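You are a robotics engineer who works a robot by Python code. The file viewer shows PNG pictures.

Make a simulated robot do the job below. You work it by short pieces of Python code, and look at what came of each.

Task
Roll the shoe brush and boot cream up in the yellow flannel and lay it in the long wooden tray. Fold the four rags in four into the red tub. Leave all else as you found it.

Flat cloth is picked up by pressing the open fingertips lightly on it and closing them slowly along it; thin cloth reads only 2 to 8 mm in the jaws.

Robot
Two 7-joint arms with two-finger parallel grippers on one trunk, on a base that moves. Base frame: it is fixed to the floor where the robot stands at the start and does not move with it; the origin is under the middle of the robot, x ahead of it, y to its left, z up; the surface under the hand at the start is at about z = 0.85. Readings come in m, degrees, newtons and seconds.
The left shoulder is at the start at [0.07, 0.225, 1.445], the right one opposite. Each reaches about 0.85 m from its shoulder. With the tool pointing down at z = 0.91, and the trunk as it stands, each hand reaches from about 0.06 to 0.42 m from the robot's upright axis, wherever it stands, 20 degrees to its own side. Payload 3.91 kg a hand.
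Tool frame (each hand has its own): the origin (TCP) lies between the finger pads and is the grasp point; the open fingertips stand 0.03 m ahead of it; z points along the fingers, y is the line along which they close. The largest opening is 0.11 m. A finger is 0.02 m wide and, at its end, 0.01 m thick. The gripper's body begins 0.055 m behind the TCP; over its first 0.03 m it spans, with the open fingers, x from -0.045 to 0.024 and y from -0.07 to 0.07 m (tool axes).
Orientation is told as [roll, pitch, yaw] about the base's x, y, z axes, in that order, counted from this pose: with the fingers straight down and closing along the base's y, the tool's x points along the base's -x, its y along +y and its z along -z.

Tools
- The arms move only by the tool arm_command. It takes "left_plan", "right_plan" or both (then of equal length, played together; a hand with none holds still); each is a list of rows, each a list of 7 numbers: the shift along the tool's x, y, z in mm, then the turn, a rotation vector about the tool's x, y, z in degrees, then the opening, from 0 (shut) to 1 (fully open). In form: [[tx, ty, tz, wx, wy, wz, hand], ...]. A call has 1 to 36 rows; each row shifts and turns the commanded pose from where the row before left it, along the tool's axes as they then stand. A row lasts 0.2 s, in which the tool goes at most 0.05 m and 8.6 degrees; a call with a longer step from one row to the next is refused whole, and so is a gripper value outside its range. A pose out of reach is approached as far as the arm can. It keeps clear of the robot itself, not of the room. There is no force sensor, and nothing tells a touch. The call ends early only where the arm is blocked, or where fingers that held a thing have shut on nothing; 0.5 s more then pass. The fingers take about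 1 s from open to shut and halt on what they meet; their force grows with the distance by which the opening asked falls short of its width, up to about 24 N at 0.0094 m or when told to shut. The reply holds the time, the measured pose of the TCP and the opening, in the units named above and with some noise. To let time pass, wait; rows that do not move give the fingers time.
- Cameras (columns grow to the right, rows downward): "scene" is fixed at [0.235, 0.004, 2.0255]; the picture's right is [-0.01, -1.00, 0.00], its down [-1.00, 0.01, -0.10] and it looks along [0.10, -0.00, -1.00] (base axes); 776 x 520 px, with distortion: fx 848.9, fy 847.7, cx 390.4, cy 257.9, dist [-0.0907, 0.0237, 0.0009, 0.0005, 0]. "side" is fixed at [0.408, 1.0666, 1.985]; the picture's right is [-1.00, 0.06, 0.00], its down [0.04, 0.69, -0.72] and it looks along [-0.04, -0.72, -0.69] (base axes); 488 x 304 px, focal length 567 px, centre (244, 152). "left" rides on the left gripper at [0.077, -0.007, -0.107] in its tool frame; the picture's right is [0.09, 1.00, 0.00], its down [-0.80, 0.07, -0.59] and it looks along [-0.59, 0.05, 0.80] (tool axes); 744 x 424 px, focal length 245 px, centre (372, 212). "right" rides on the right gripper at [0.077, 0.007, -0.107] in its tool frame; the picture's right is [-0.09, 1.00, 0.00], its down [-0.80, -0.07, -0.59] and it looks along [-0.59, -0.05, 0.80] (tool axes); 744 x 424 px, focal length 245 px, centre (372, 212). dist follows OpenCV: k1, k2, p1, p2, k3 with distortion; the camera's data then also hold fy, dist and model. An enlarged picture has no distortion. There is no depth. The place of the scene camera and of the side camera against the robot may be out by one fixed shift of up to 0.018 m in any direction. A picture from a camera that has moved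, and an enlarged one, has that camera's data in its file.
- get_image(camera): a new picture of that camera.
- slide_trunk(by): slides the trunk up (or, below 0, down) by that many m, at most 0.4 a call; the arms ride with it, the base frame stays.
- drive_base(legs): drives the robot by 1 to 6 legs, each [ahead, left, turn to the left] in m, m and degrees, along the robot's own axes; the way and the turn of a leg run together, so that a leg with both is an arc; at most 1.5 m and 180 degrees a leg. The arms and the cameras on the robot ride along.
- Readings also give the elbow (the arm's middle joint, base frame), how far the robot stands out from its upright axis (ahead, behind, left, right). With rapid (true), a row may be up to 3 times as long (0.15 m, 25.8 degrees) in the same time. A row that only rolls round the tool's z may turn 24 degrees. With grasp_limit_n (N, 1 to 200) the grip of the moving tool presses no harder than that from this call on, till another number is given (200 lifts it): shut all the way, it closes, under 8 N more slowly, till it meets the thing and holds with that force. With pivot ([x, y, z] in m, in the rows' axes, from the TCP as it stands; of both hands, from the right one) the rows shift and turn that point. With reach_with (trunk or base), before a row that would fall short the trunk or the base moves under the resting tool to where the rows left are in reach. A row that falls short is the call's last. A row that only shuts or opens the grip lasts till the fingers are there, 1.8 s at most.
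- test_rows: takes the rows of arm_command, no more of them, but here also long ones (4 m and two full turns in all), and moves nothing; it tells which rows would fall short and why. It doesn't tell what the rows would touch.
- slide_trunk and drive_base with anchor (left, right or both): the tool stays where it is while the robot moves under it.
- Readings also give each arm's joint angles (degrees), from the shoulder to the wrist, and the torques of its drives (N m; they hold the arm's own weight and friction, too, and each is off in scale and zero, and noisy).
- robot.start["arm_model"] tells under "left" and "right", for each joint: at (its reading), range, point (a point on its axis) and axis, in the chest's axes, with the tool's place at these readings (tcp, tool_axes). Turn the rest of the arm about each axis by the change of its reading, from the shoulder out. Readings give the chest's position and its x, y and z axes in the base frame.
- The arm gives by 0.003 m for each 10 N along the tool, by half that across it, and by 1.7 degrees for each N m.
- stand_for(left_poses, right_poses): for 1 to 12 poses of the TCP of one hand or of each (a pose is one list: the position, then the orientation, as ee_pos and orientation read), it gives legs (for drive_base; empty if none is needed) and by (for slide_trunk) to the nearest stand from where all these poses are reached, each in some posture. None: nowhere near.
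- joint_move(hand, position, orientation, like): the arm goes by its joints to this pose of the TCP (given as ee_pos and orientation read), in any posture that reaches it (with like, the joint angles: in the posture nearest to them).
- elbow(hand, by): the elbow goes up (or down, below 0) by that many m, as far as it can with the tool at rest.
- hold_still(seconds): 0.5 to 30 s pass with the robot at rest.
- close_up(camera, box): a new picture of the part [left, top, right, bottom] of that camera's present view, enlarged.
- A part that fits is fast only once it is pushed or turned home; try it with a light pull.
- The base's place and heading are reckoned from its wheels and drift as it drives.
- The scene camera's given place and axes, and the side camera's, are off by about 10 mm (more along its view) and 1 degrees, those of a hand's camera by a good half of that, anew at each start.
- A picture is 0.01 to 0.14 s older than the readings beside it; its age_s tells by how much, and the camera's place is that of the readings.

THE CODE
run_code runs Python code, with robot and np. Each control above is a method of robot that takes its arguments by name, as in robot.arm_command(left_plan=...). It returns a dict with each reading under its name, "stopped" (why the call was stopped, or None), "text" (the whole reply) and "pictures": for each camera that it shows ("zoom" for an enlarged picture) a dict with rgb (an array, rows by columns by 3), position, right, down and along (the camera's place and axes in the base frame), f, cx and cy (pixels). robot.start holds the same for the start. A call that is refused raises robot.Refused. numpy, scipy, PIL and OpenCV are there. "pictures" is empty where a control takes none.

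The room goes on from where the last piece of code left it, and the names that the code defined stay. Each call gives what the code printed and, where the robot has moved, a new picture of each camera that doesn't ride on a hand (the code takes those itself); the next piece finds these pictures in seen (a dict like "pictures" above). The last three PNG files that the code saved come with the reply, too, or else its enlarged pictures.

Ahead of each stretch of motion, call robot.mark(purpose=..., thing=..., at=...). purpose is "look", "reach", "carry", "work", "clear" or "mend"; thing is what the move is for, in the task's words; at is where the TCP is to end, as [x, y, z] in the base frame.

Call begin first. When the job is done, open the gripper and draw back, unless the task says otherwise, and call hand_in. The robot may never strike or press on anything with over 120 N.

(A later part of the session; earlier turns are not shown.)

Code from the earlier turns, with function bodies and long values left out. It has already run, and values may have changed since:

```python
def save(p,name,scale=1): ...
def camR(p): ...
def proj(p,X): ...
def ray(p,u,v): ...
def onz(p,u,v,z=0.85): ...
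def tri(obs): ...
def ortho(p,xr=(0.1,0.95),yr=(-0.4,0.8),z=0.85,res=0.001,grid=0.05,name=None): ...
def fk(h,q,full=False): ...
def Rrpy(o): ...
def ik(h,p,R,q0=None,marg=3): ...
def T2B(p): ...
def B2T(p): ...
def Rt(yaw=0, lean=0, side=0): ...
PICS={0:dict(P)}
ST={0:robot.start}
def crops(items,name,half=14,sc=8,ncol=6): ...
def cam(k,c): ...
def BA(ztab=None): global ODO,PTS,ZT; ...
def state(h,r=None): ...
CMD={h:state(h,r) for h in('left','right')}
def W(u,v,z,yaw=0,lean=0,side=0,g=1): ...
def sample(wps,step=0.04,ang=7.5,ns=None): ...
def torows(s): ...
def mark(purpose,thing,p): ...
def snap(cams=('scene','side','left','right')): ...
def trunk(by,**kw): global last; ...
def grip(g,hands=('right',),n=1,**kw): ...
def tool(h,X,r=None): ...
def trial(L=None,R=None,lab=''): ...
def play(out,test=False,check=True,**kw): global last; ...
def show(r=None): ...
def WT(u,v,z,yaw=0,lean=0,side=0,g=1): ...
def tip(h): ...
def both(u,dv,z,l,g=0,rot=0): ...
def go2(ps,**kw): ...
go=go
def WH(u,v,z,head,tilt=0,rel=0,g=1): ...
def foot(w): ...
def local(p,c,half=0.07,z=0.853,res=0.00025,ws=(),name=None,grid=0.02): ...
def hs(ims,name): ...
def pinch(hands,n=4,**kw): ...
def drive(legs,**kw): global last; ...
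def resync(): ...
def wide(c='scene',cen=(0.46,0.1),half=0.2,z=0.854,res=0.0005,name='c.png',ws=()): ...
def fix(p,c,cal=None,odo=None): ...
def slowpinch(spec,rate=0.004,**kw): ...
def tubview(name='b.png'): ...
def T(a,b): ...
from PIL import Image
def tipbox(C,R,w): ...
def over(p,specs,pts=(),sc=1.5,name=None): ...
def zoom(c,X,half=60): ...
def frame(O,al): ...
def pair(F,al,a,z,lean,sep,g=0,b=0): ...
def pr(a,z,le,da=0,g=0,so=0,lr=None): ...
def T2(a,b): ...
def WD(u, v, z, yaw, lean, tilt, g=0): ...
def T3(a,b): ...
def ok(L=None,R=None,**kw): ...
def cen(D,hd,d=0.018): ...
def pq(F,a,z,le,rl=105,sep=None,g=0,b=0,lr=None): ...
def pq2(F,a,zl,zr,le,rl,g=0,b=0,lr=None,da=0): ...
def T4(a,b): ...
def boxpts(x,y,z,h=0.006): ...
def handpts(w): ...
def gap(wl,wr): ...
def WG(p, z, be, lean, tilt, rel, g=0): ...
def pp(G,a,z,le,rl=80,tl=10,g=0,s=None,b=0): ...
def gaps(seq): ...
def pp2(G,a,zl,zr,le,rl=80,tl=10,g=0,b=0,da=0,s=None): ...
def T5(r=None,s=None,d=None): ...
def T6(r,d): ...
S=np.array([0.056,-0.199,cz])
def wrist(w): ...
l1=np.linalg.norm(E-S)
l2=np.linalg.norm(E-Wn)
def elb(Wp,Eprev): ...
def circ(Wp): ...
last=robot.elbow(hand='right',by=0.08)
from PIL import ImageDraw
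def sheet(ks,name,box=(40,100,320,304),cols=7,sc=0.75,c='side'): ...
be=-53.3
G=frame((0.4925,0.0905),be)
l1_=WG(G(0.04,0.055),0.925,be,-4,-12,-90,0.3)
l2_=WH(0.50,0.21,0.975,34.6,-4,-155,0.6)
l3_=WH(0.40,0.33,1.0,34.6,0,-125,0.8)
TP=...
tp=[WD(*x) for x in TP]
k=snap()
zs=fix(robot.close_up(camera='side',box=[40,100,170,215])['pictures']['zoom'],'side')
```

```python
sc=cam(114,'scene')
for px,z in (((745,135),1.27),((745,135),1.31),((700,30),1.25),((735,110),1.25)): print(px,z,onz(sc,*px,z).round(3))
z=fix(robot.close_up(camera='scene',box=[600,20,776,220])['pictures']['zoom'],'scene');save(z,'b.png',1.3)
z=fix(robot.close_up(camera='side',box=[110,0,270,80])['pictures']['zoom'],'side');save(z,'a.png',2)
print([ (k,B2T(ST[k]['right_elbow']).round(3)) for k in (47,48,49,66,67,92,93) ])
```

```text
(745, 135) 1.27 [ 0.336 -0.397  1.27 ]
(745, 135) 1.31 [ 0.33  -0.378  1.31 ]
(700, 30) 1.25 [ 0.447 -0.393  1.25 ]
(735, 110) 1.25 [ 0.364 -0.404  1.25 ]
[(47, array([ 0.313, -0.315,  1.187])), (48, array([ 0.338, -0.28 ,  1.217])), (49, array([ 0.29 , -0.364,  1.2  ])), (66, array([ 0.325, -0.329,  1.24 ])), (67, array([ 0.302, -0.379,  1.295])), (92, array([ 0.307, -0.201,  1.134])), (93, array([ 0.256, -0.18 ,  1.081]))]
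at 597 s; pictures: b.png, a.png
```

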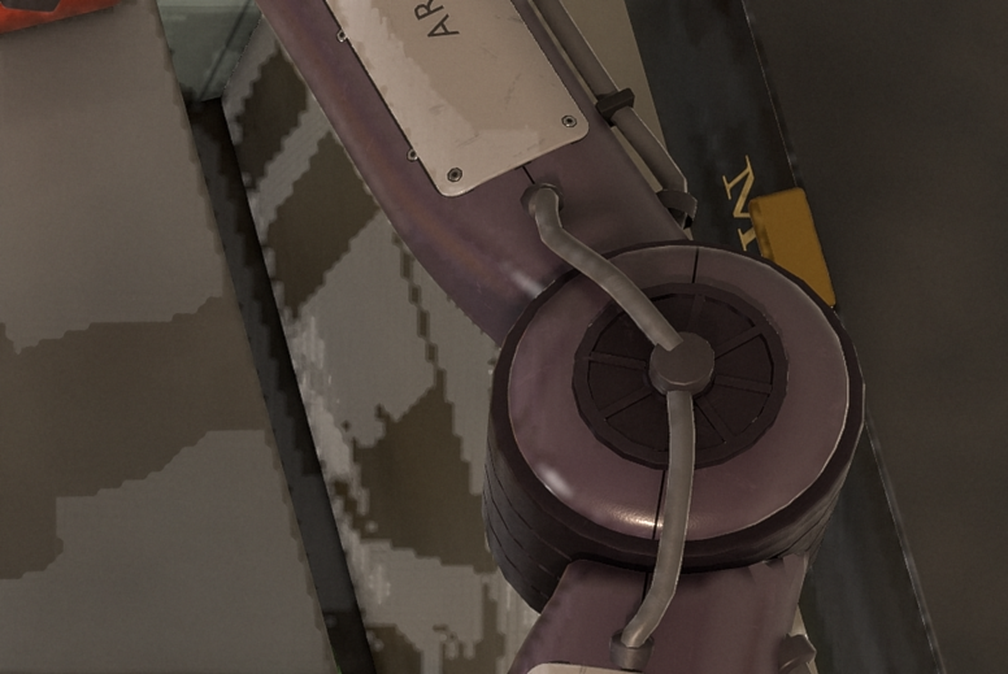

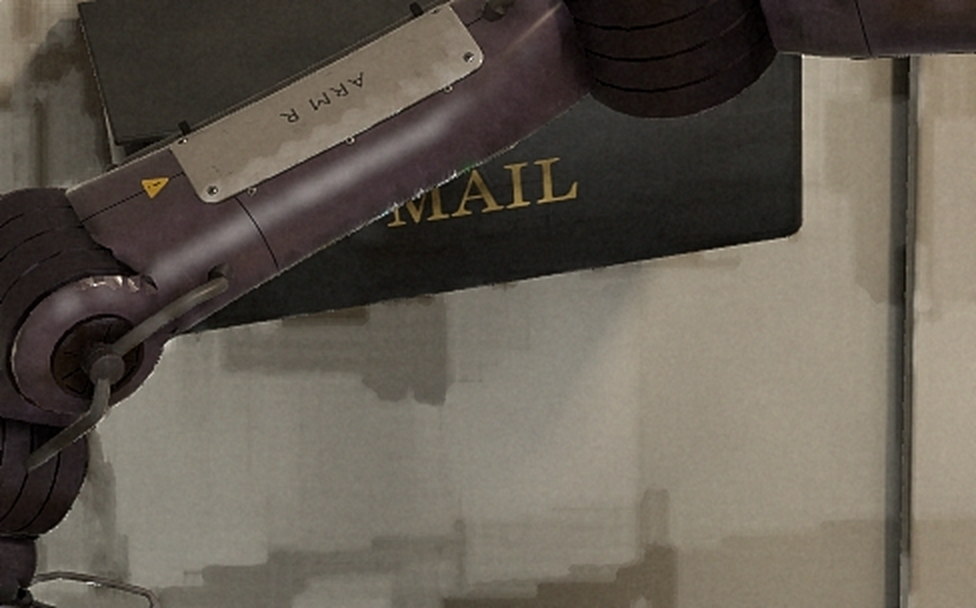

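```python
tq=[WD(0.735,-0.262,0.917,0,27,22),WD(0.733,-0.279,0.904,0,28,23)]
print(ok(R=tq))
mark('carry','blue rag',tq[-1])
go(R=tq,step=0.014,ang=5)
k=snap();print(B2T(last['right_elbow']))
save(cam(k,'right'),'c.png',1.3)
z=tubview('a.png')
```

```text
True
l [0.3995 0.3311 1.0297] [-90.2   0.2  -0. ] w 0.0877 err [-0.5  1.1 -0.3] q [113, 68, -120, 118, -78, 3, 48] tq [11.93, -3.95, 7.79, 0.1]
r [ 0.7194 -0.2894  0.9282] [ 0.1 28.  22.9] w 0.0031 err [ 0.5 -0.  -0.2] q [77, 34, -103, 39, -34, 23, 113] tq [24.17, 2.53, 5.2, -1.63]
t 598.9 chest z 1.3103 
snap 115
[ 0.31517131 -0.3505368   1.247     ]
at 599 s; pictures: scene, side, c.png, a.png
```

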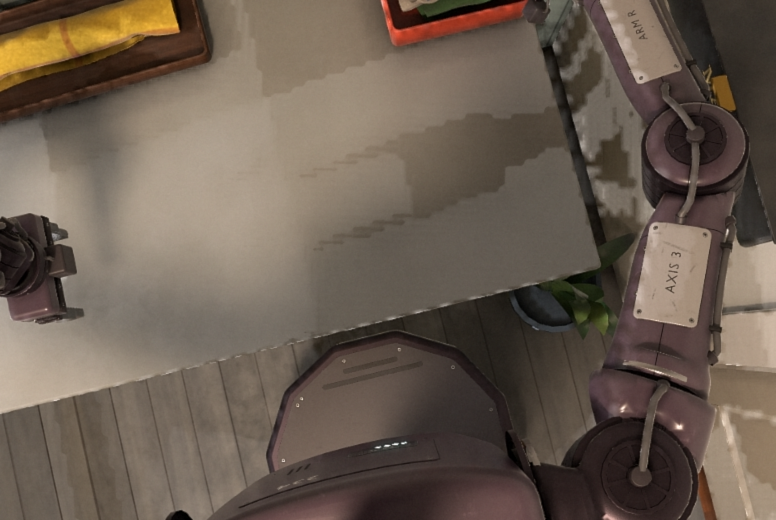

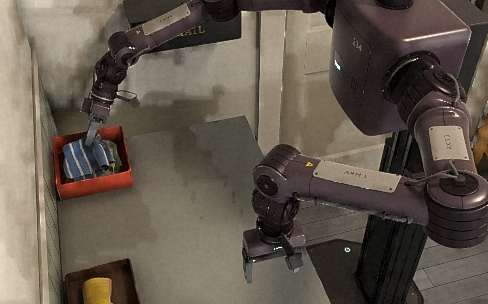

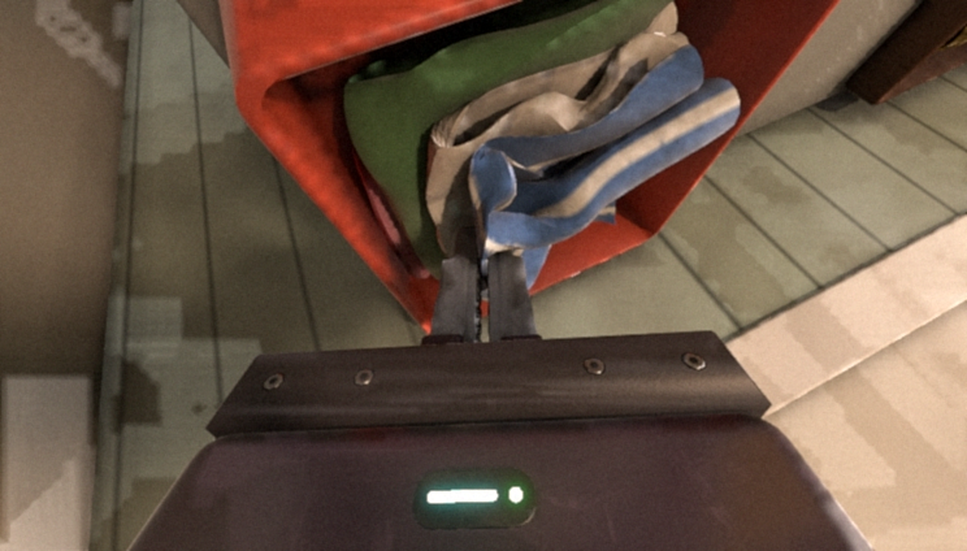

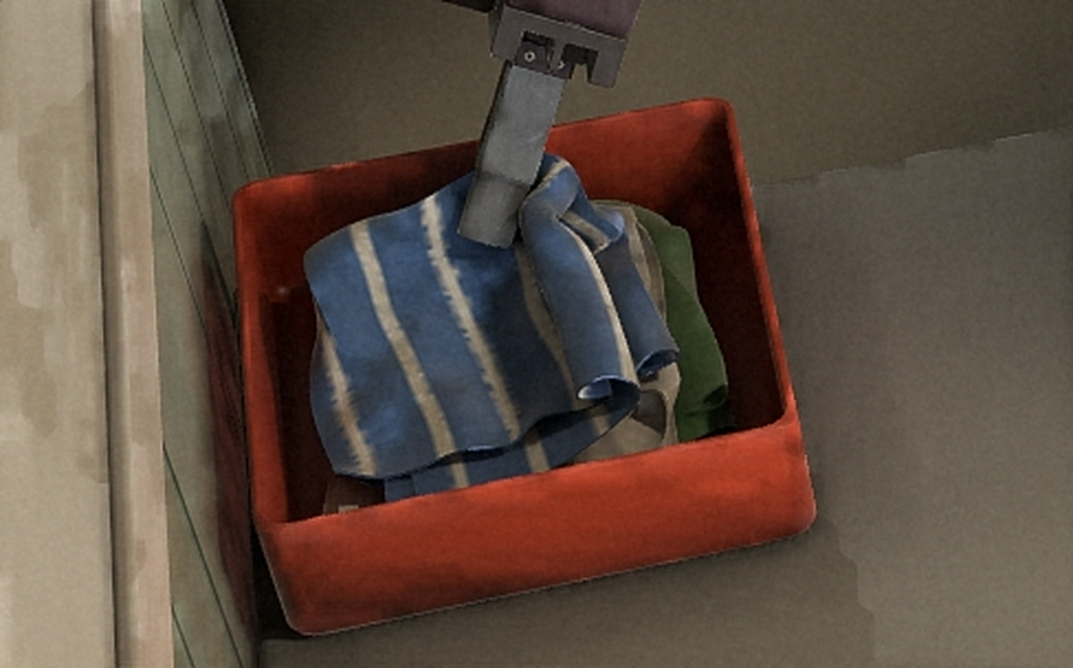

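```python
rel=[WD(0.724,-0.288,0.918,0,27,22,0.27),WD(0.716,-0.284,0.948,0,26,14,0.27),WD(0.70,-0.25,0.975,0,26,3,0.27)]
print(ok(R=rel))
mark('clear','blue rag',rel[-1])
go(R=[WD(0.726,-0.279,0.901,0,28,23)],step=0.01)
grip(0.27)
go(R=rel,step=0.018,ang=5)
k=snap();print(B2T(last['right_elbow']))
save(cam(k,'right'),'c.png',1.3)
z=tubview('a.png')
local(cam(k,'right'),(0.73,-0.23),0.11,z=0.905,res=0.0003,name='b.png');
```

```text
True
l [0.3992 0.3308 1.0299] [-90.3   0.2  -0. ] w 0.0877 err [-0.8  0.8 -0.1] q [113, 68, -120, 118, -78, 3, 48] tq [11.93, -3.55, 7.81, 0.05]
r [ 0.7118 -0.2896  0.9253] [ 0.1 28.1 22.9] w 0.0031 err [-0.1 -0.3 -0.1] q [76, 36, -102, 42, -34, 22, 113] tq [22.75, 2.26, 5.61, -1.34]
t 599.4 chest z 1.3103 
l [0.3995 0.331  1.0297] [-90.2   0.2  -0. ] w 0.0877 err [-0.5  1.  -0.3] q [113, 68, -120, 118, -78, 3, 48] tq [11.83, -3.26, 7.9, 0.16]
r [ 0.7121 -0.2889  0.9249] [-0.  27.9 22.8] w 0.03 err [ 0.2  0.4 -0.5] q [76, 36, -102, 42, -34, 22, 113] tq [23.91, 2.15, 5.88, -1.14]
t 600.7 chest z 1.3103 
l [0.3994 0.3317 1.0296] [-90.3   0.2  -0.1] w 0.0877 err [-0.6  1.7 -0.4] q [113, 68, -120, 118, -78, 3, 48] tq [11.83, -3.21, 7.88, 0.16]
r [ 0.6867 -0.2504  1.0021] [-0.1 26.2  3. ] w 0.03 err [-0.2  1.1  0.2] q [92, 39, -107, 66, -51, -3, 120] tq [22.71, 0.33, 7.4, -1.21]
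t 602.7 chest z 1.3095 
snap 116
[ 0.30954364 -0.37079338  1.311     ]
at 603 s; pictures: scene, side, c.png, a.png, b.png
```

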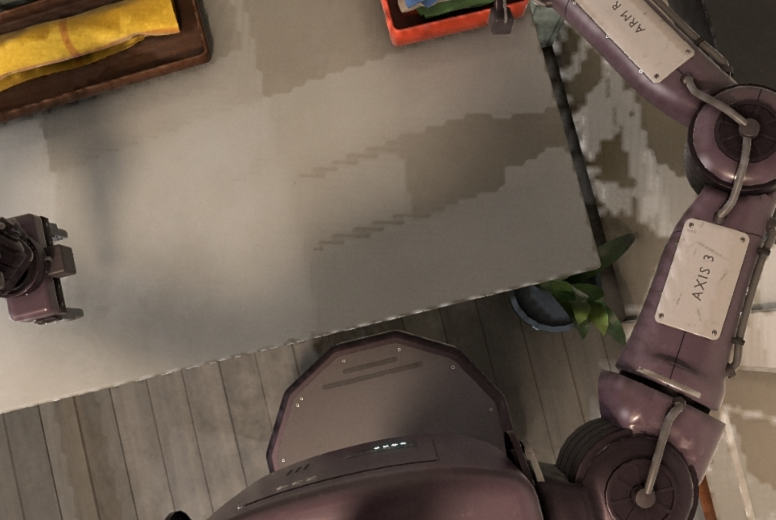

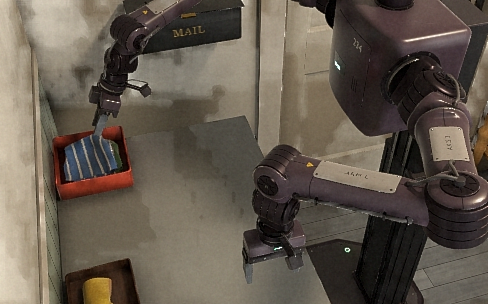

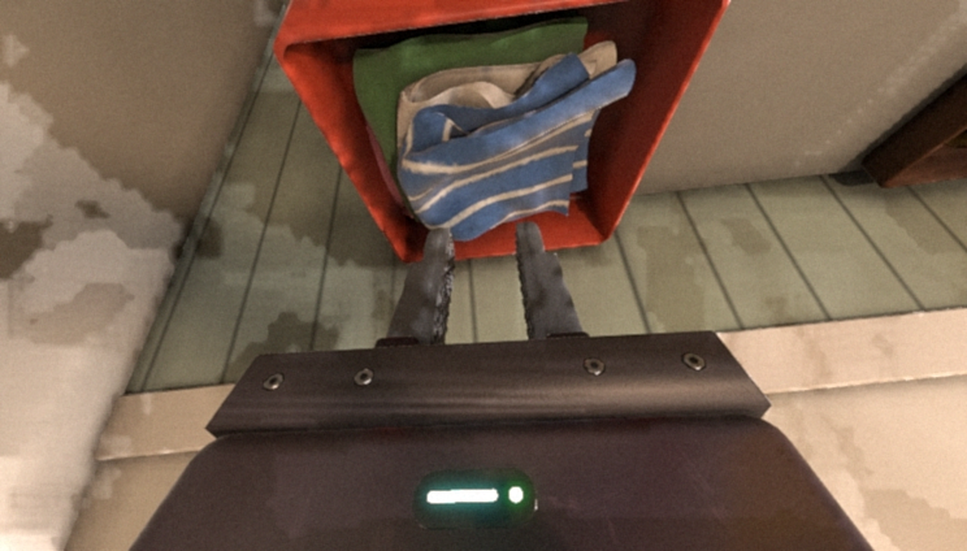

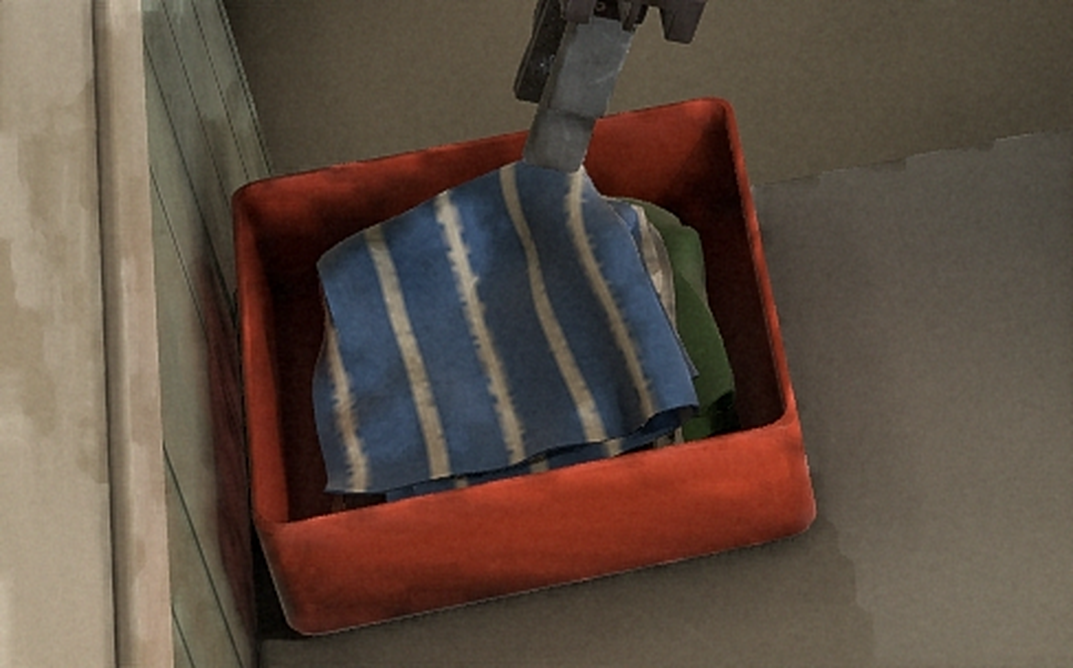

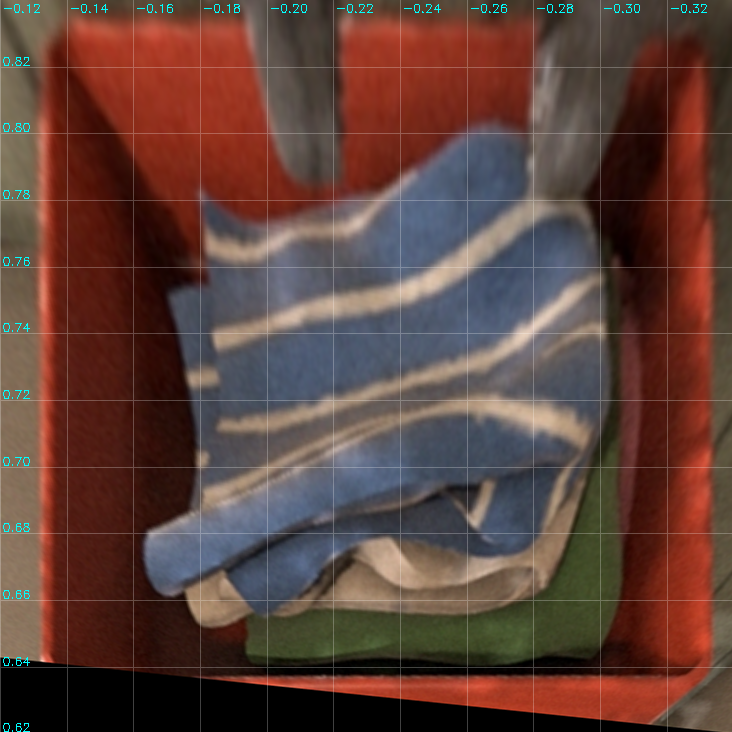

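```python
rc=cam(116,'right')
for n,a,b in (('closed trailing',(697,405),(628,62)),('open trailing',(327,491),(568,213)),('ridge far',(318,265),(462,240)),('stripe2 at ridge',(512,168),(405,182)),('stripe1 at ridge',(578,175),(408,165)),('stripe 2 trailing',(600,440),(595,112))):
    print(n,tri([(z,a[0]/2.2,a[1]/2.2),(rc,b[0]/1.3,b[1]/1.3)]))
zr=fix(robot.close_up(camera='right',box=[240,0,520,210])['pictures']['zoom'],'right');save(zr,'a.png',1.8)
zc=fix(robot.close_up(camera='scene',box=[370,0,550,70])['pictures']['zoom'],'scene');save(zc,'b.png',1.3)
zl=cam(116,'left');save(zl,'c.png',1.3)
```

```text
closed trailing (array([ 0.66752255, -0.16619902,  0.89855748]), [0.0005, 0.0005])
open trailing (array([ 0.80516341, -0.17166562,  0.88657687]), [0.0005, 0.0005])
ridge far (array([ 0.79752955, -0.27049148,  0.90907402]), [0.0014, 0.0014])
stripe2 at ridge (array([ 0.71957535, -0.29845476,  0.91394358]), [0.0029, 0.0029])
stripe1 at ridge (array([ 0.69748006, -0.28838542,  0.91787137]), [0.0016, 0.0016])
stripe 2 trailing (array([ 0.70488765, -0.17105912,  0.88541079]), [0.0009, 0.0009])
at 603 s; pictures: a.png, b.png, c.png
```

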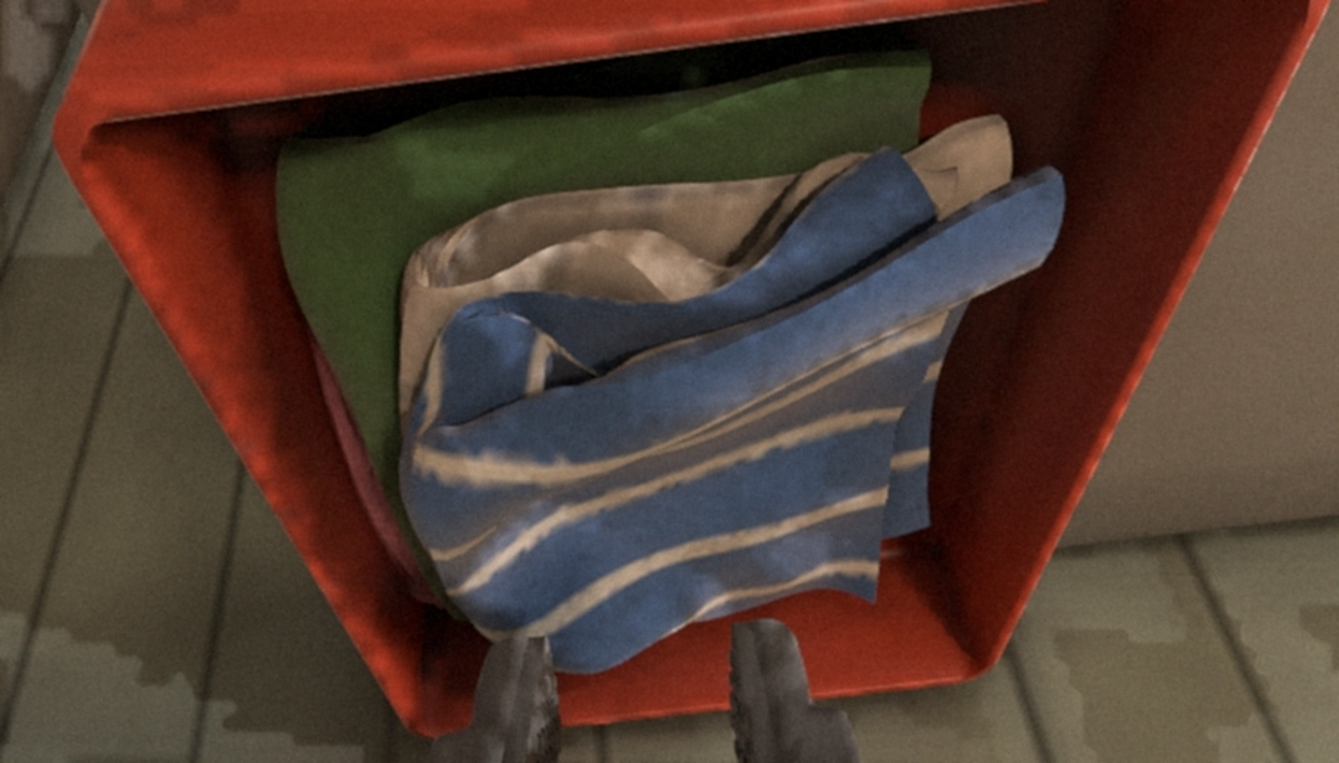

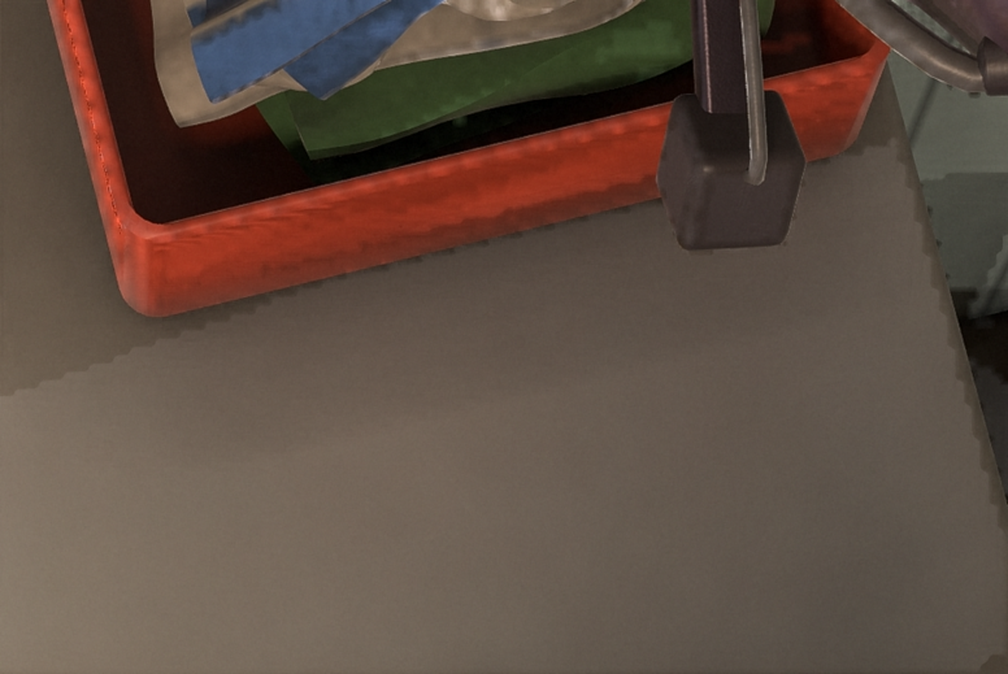

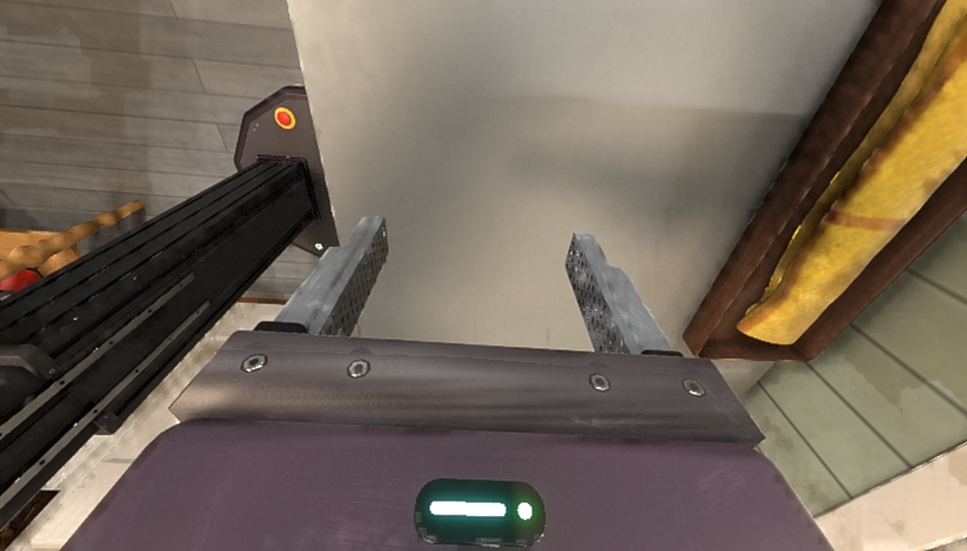

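```python
def crop(k,c,box,sc):
    im=Image.fromarray(PICS[k][c]['rgb']).crop(box);im=im.resize((int(im.width*sc),int(im.height*sc)),Image.LANCZOS);ImageDraw.Draw(im).text((4,4),f'{k} {c}',fill=(255,255,0));return np.array(im)
row1=np.hstack([crop(k,'side',(45,112,145,205),4.2) for k in (52,68,94)])
row2=np.hstack([crop(k,'side',(150,170,250,263),4.2) for k in (85,87,89)])
Image.fromarray(np.vstack([row1,row2])).save('a.png')
Image.fromarray(np.hstack([local(cam(89,'scene'),(0.5,0.03),0.14,z=0.86,res=0.0004),local(cam(89,'right'),(0.5,0.03),0.14,z=0.86,res=0.0004)])).save('b.png')
Image.fromarray(np.vstack([np.hstack([crop(k,'right',(200,0,560,260),1.9) for k in ks_]) for ks_ in ((49,67),(92,93))])).save('c.png')
```

```text
at 603 s; pictures: a.png, b.png, c.png
```

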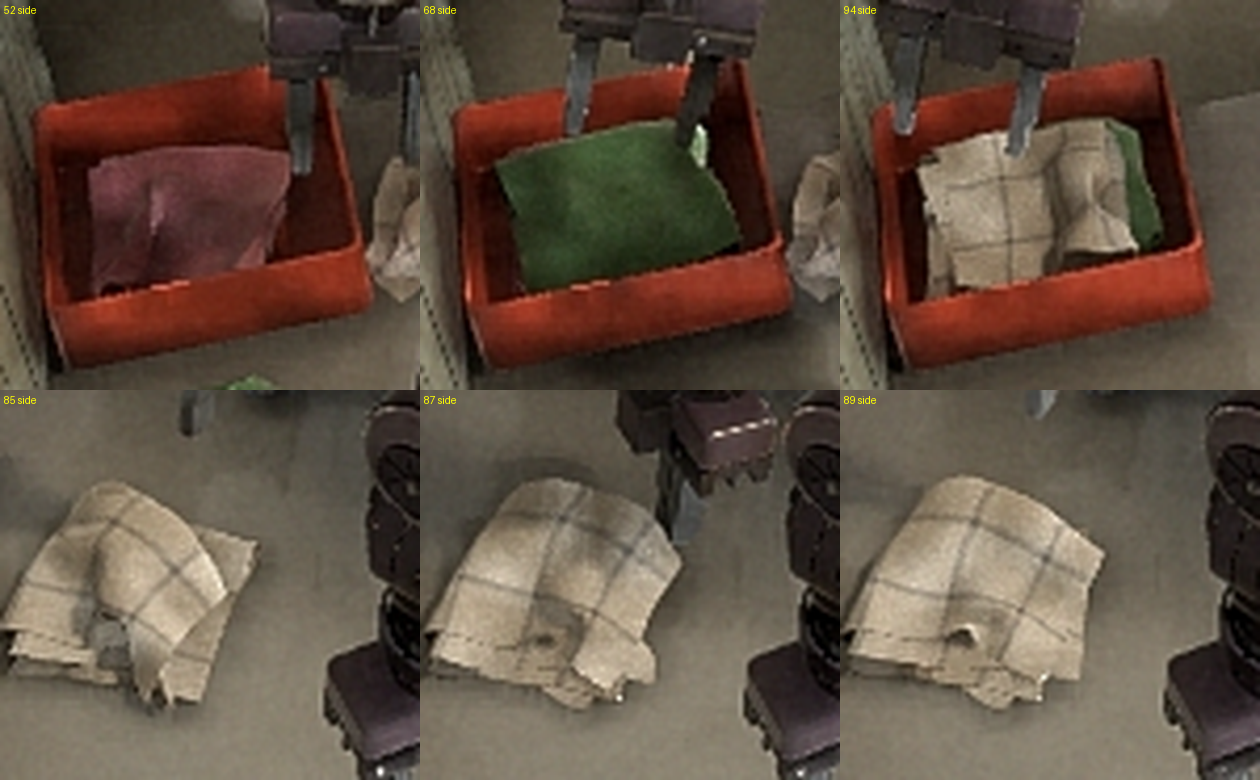

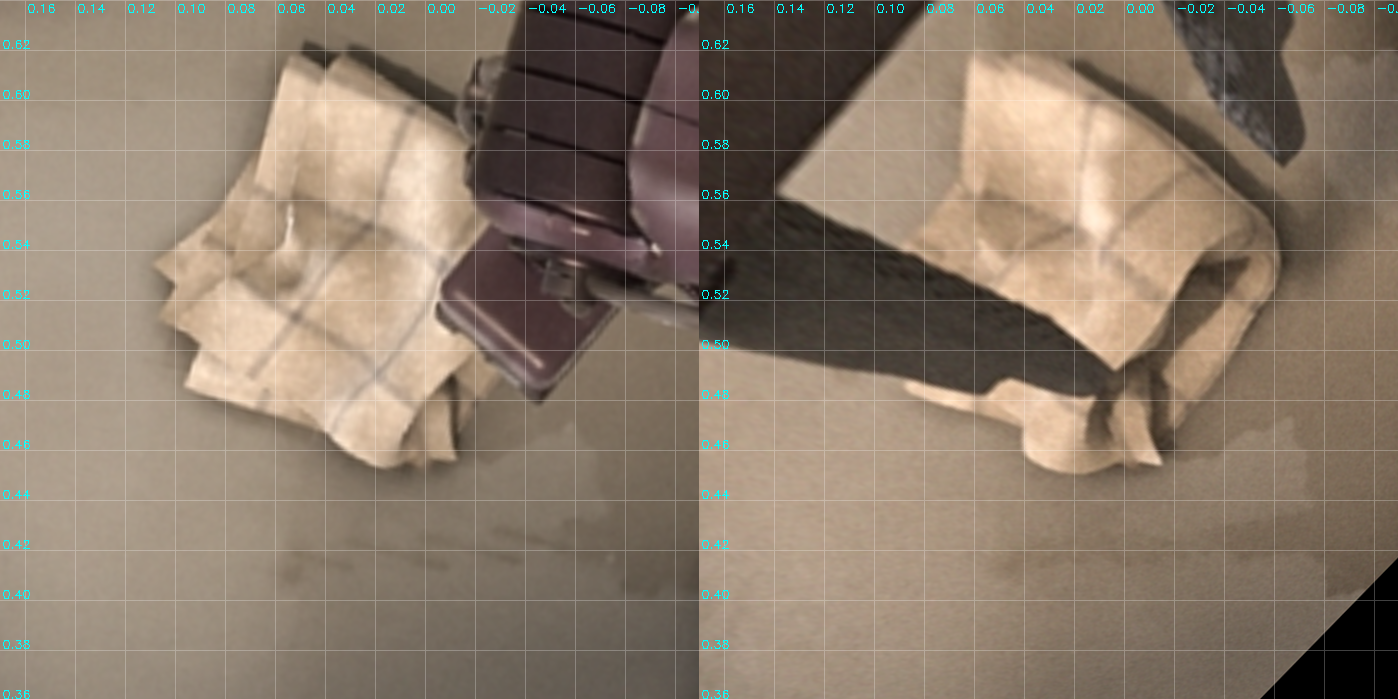

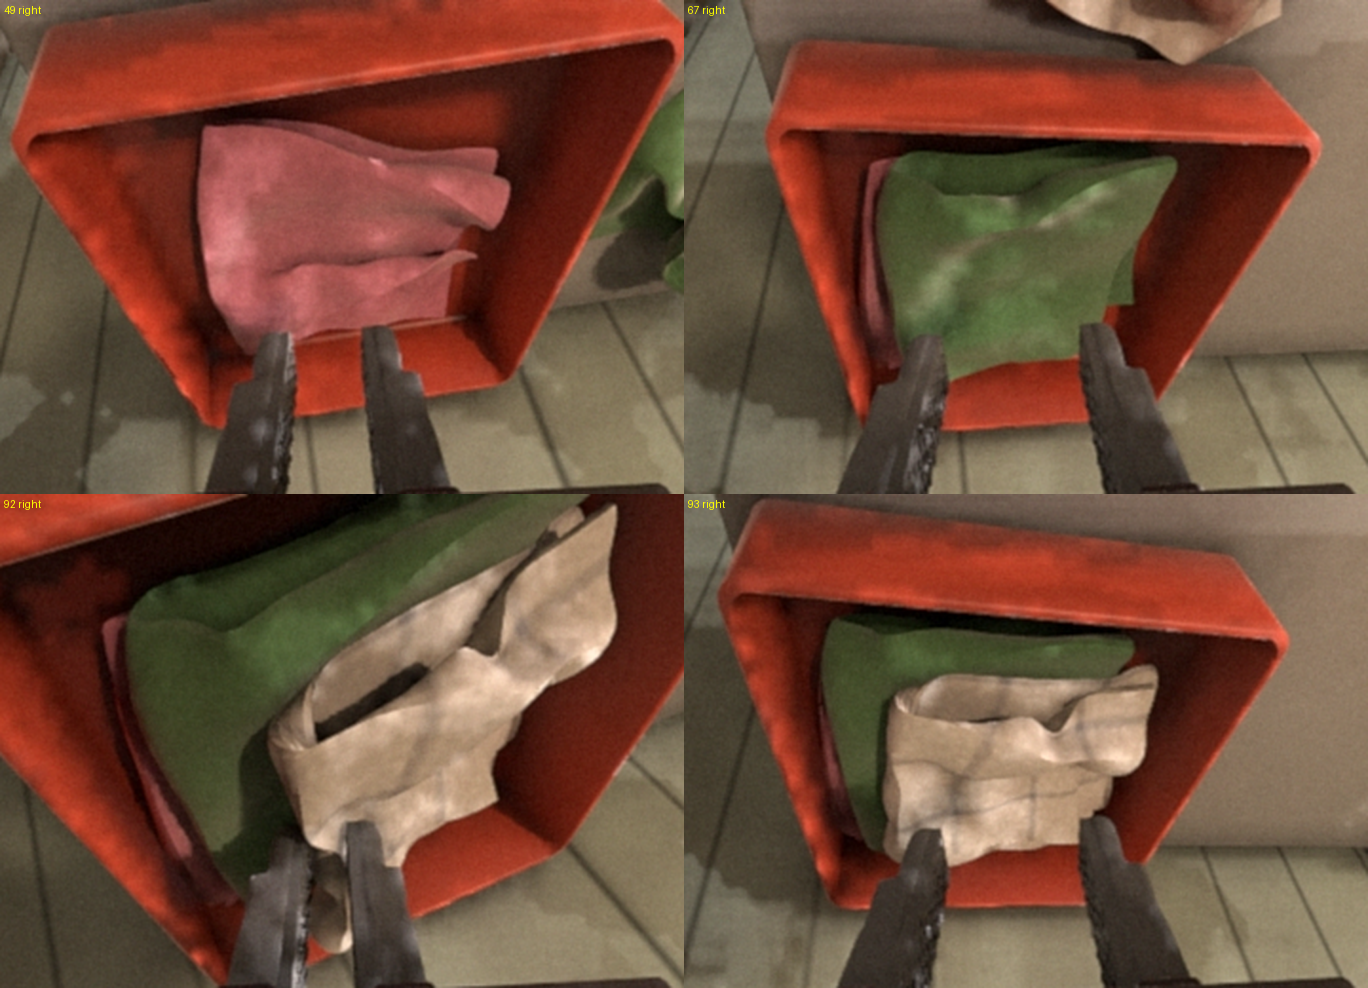

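```python
bk=[WD(0.668,-0.155,1.0,10,20,0,0.6),WD(0.56,-0.02,1.03,25,8,0,0.85)]
print(ok(R=bk),[circ(wrist(w))[:,1].min().round(3) for w in bk])
mark('clear','blue rag',bk[-1])
go(R=bk,step=0.035)
k=snap();print(B2T(last['right_elbow']))
z=tubview('a.png')
zs=fix(robot.close_up(camera='side',box=[50,245,160,304])['pictures']['zoom'],'side');save(zs,'b.png',1.6)
Image.fromarray(np.vstack([np.hstack([PICS[0]['scene']['rgb'],PICS[k]['scene']['rgb']]),np.hstack([np.array(Image.fromarray(PICS[j]['side']['rgb']).resize((776,483),Image.LANCZOS)) for j in (0,k)])])).save('c.png')
```

```text
True [np.float64(-0.345), np.float64(-0.301)]
l [0.4    0.3313 1.0295] [-90.3   0.2  -0. ] w 0.0877 err [ 0.   1.3 -0.5] q [113, 68, -120, 118, -78, 3, 49] tq [12.32, -2.81, 7.6, 0.53]
r [ 0.5564 -0.0213  1.0586] [25.3  7.1  3.2] w 0.094 err [ 0.2  0.5 -1.1] q [104, 16, -108, 80, -72, 10, 130] tq [21.66, 0.32, 7.72, -2.01]
t 605.0 chest z 1.3097 
snap 117
[ 0.34995946 -0.26512143  1.373     ]
at 605 s; pictures: scene, side, a.png, b.png, c.png
```

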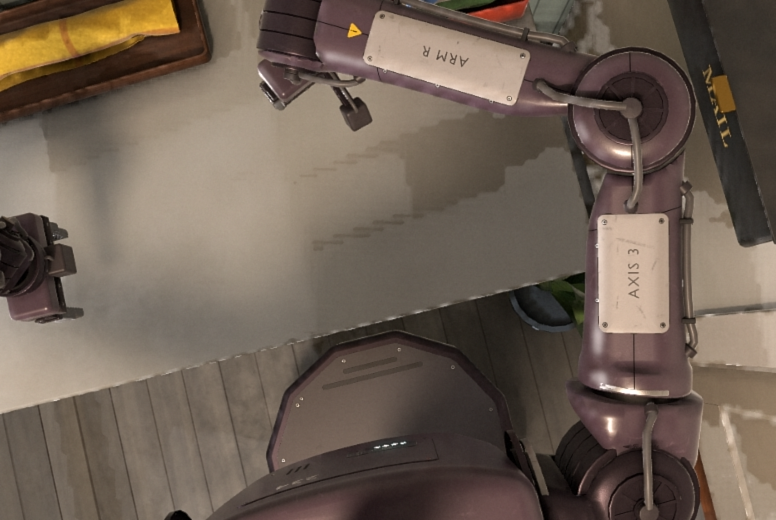

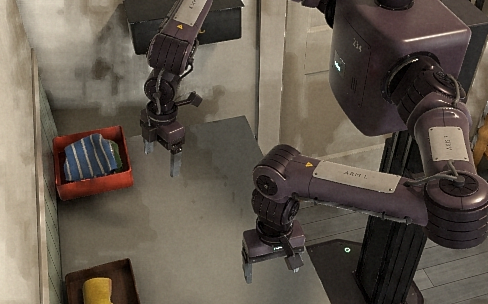

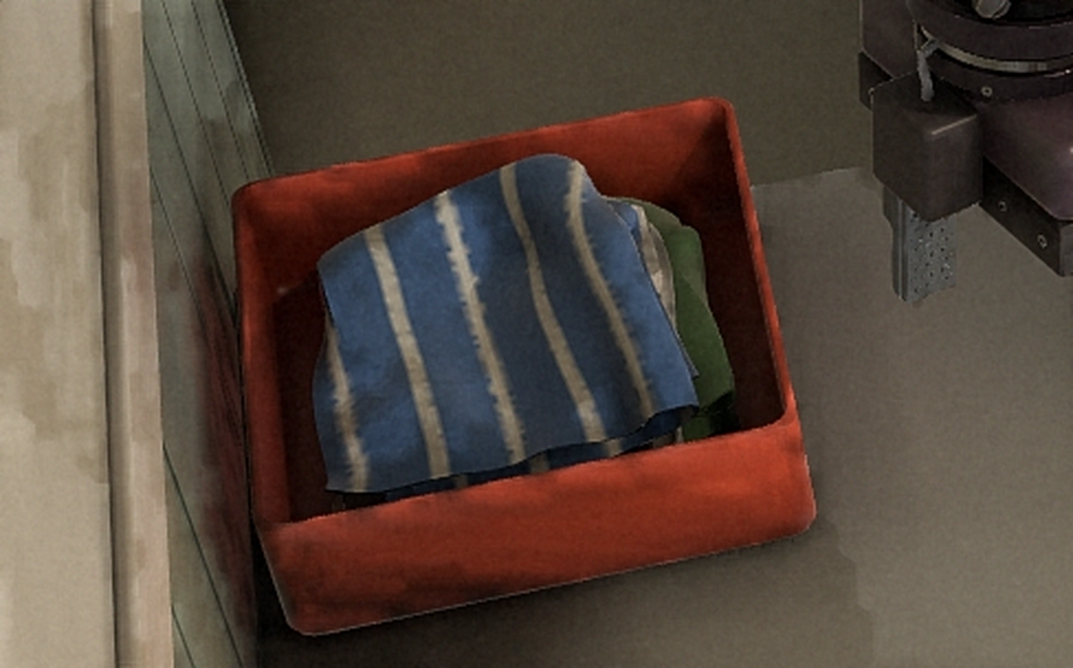

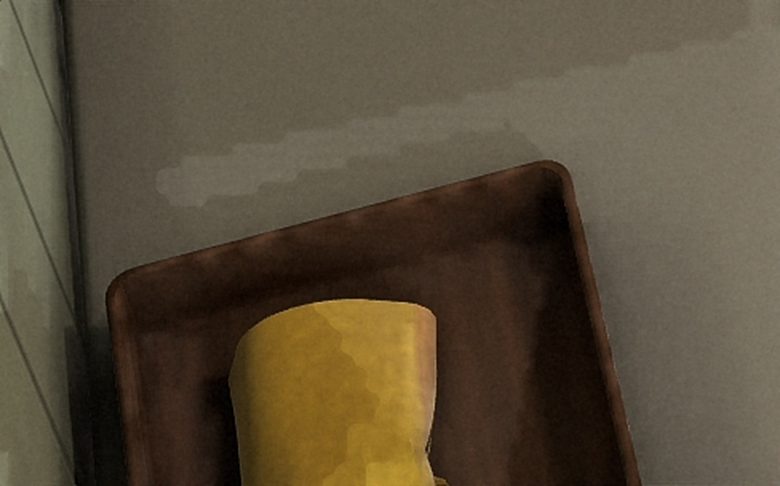

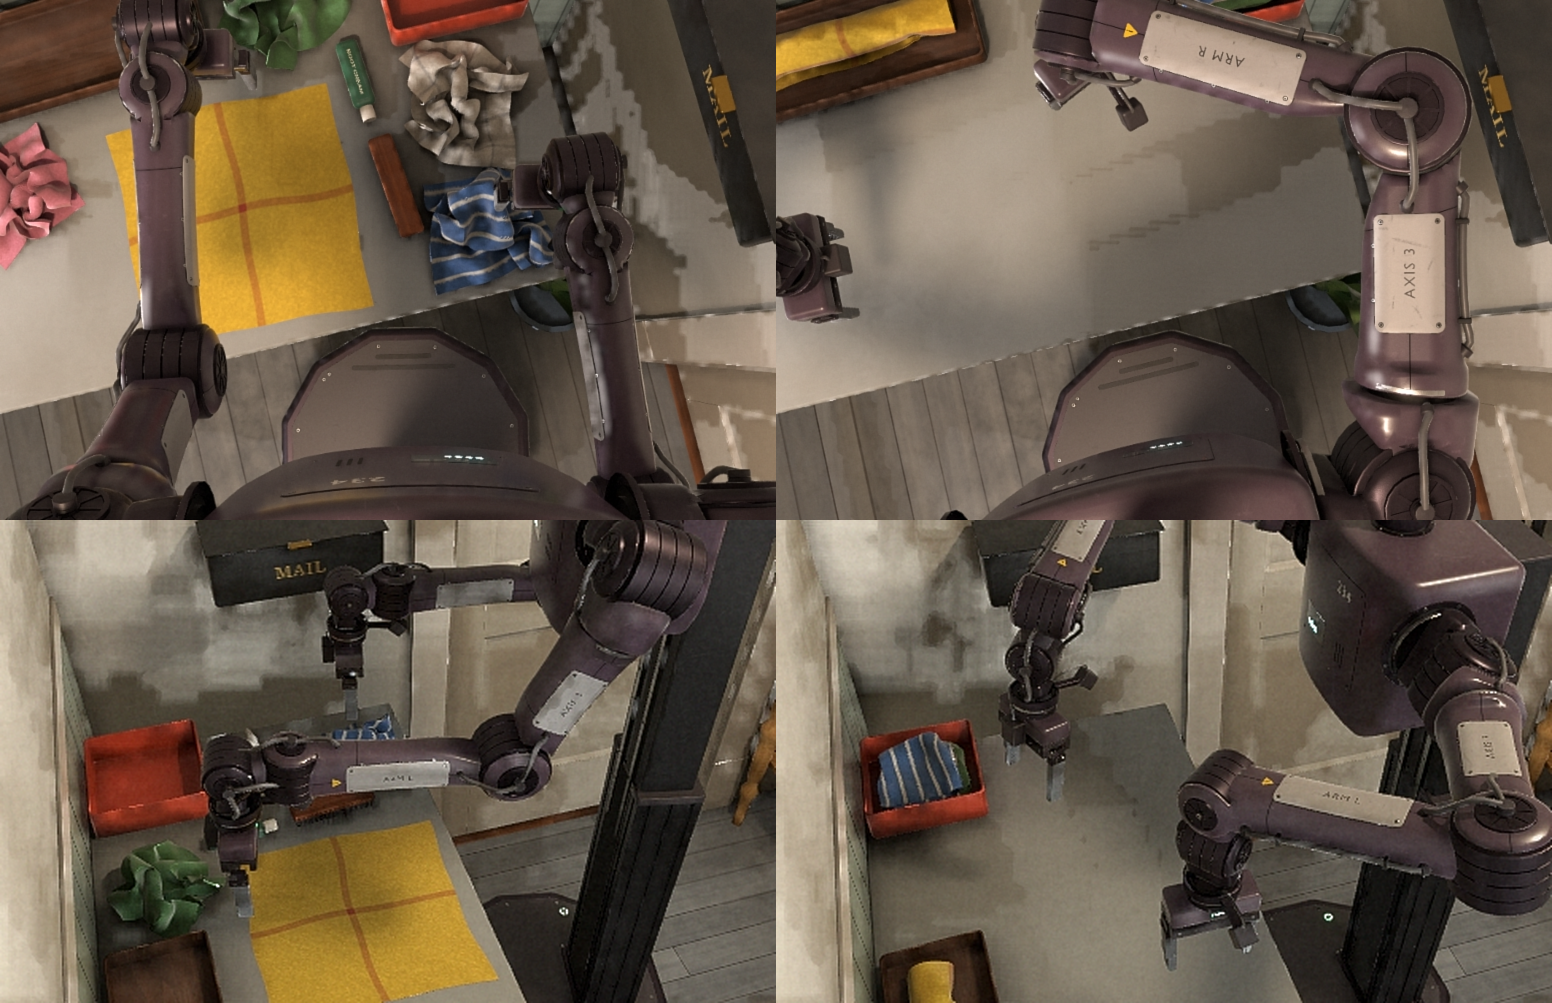

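Request:
hand_in()

```text
Handed in.
```

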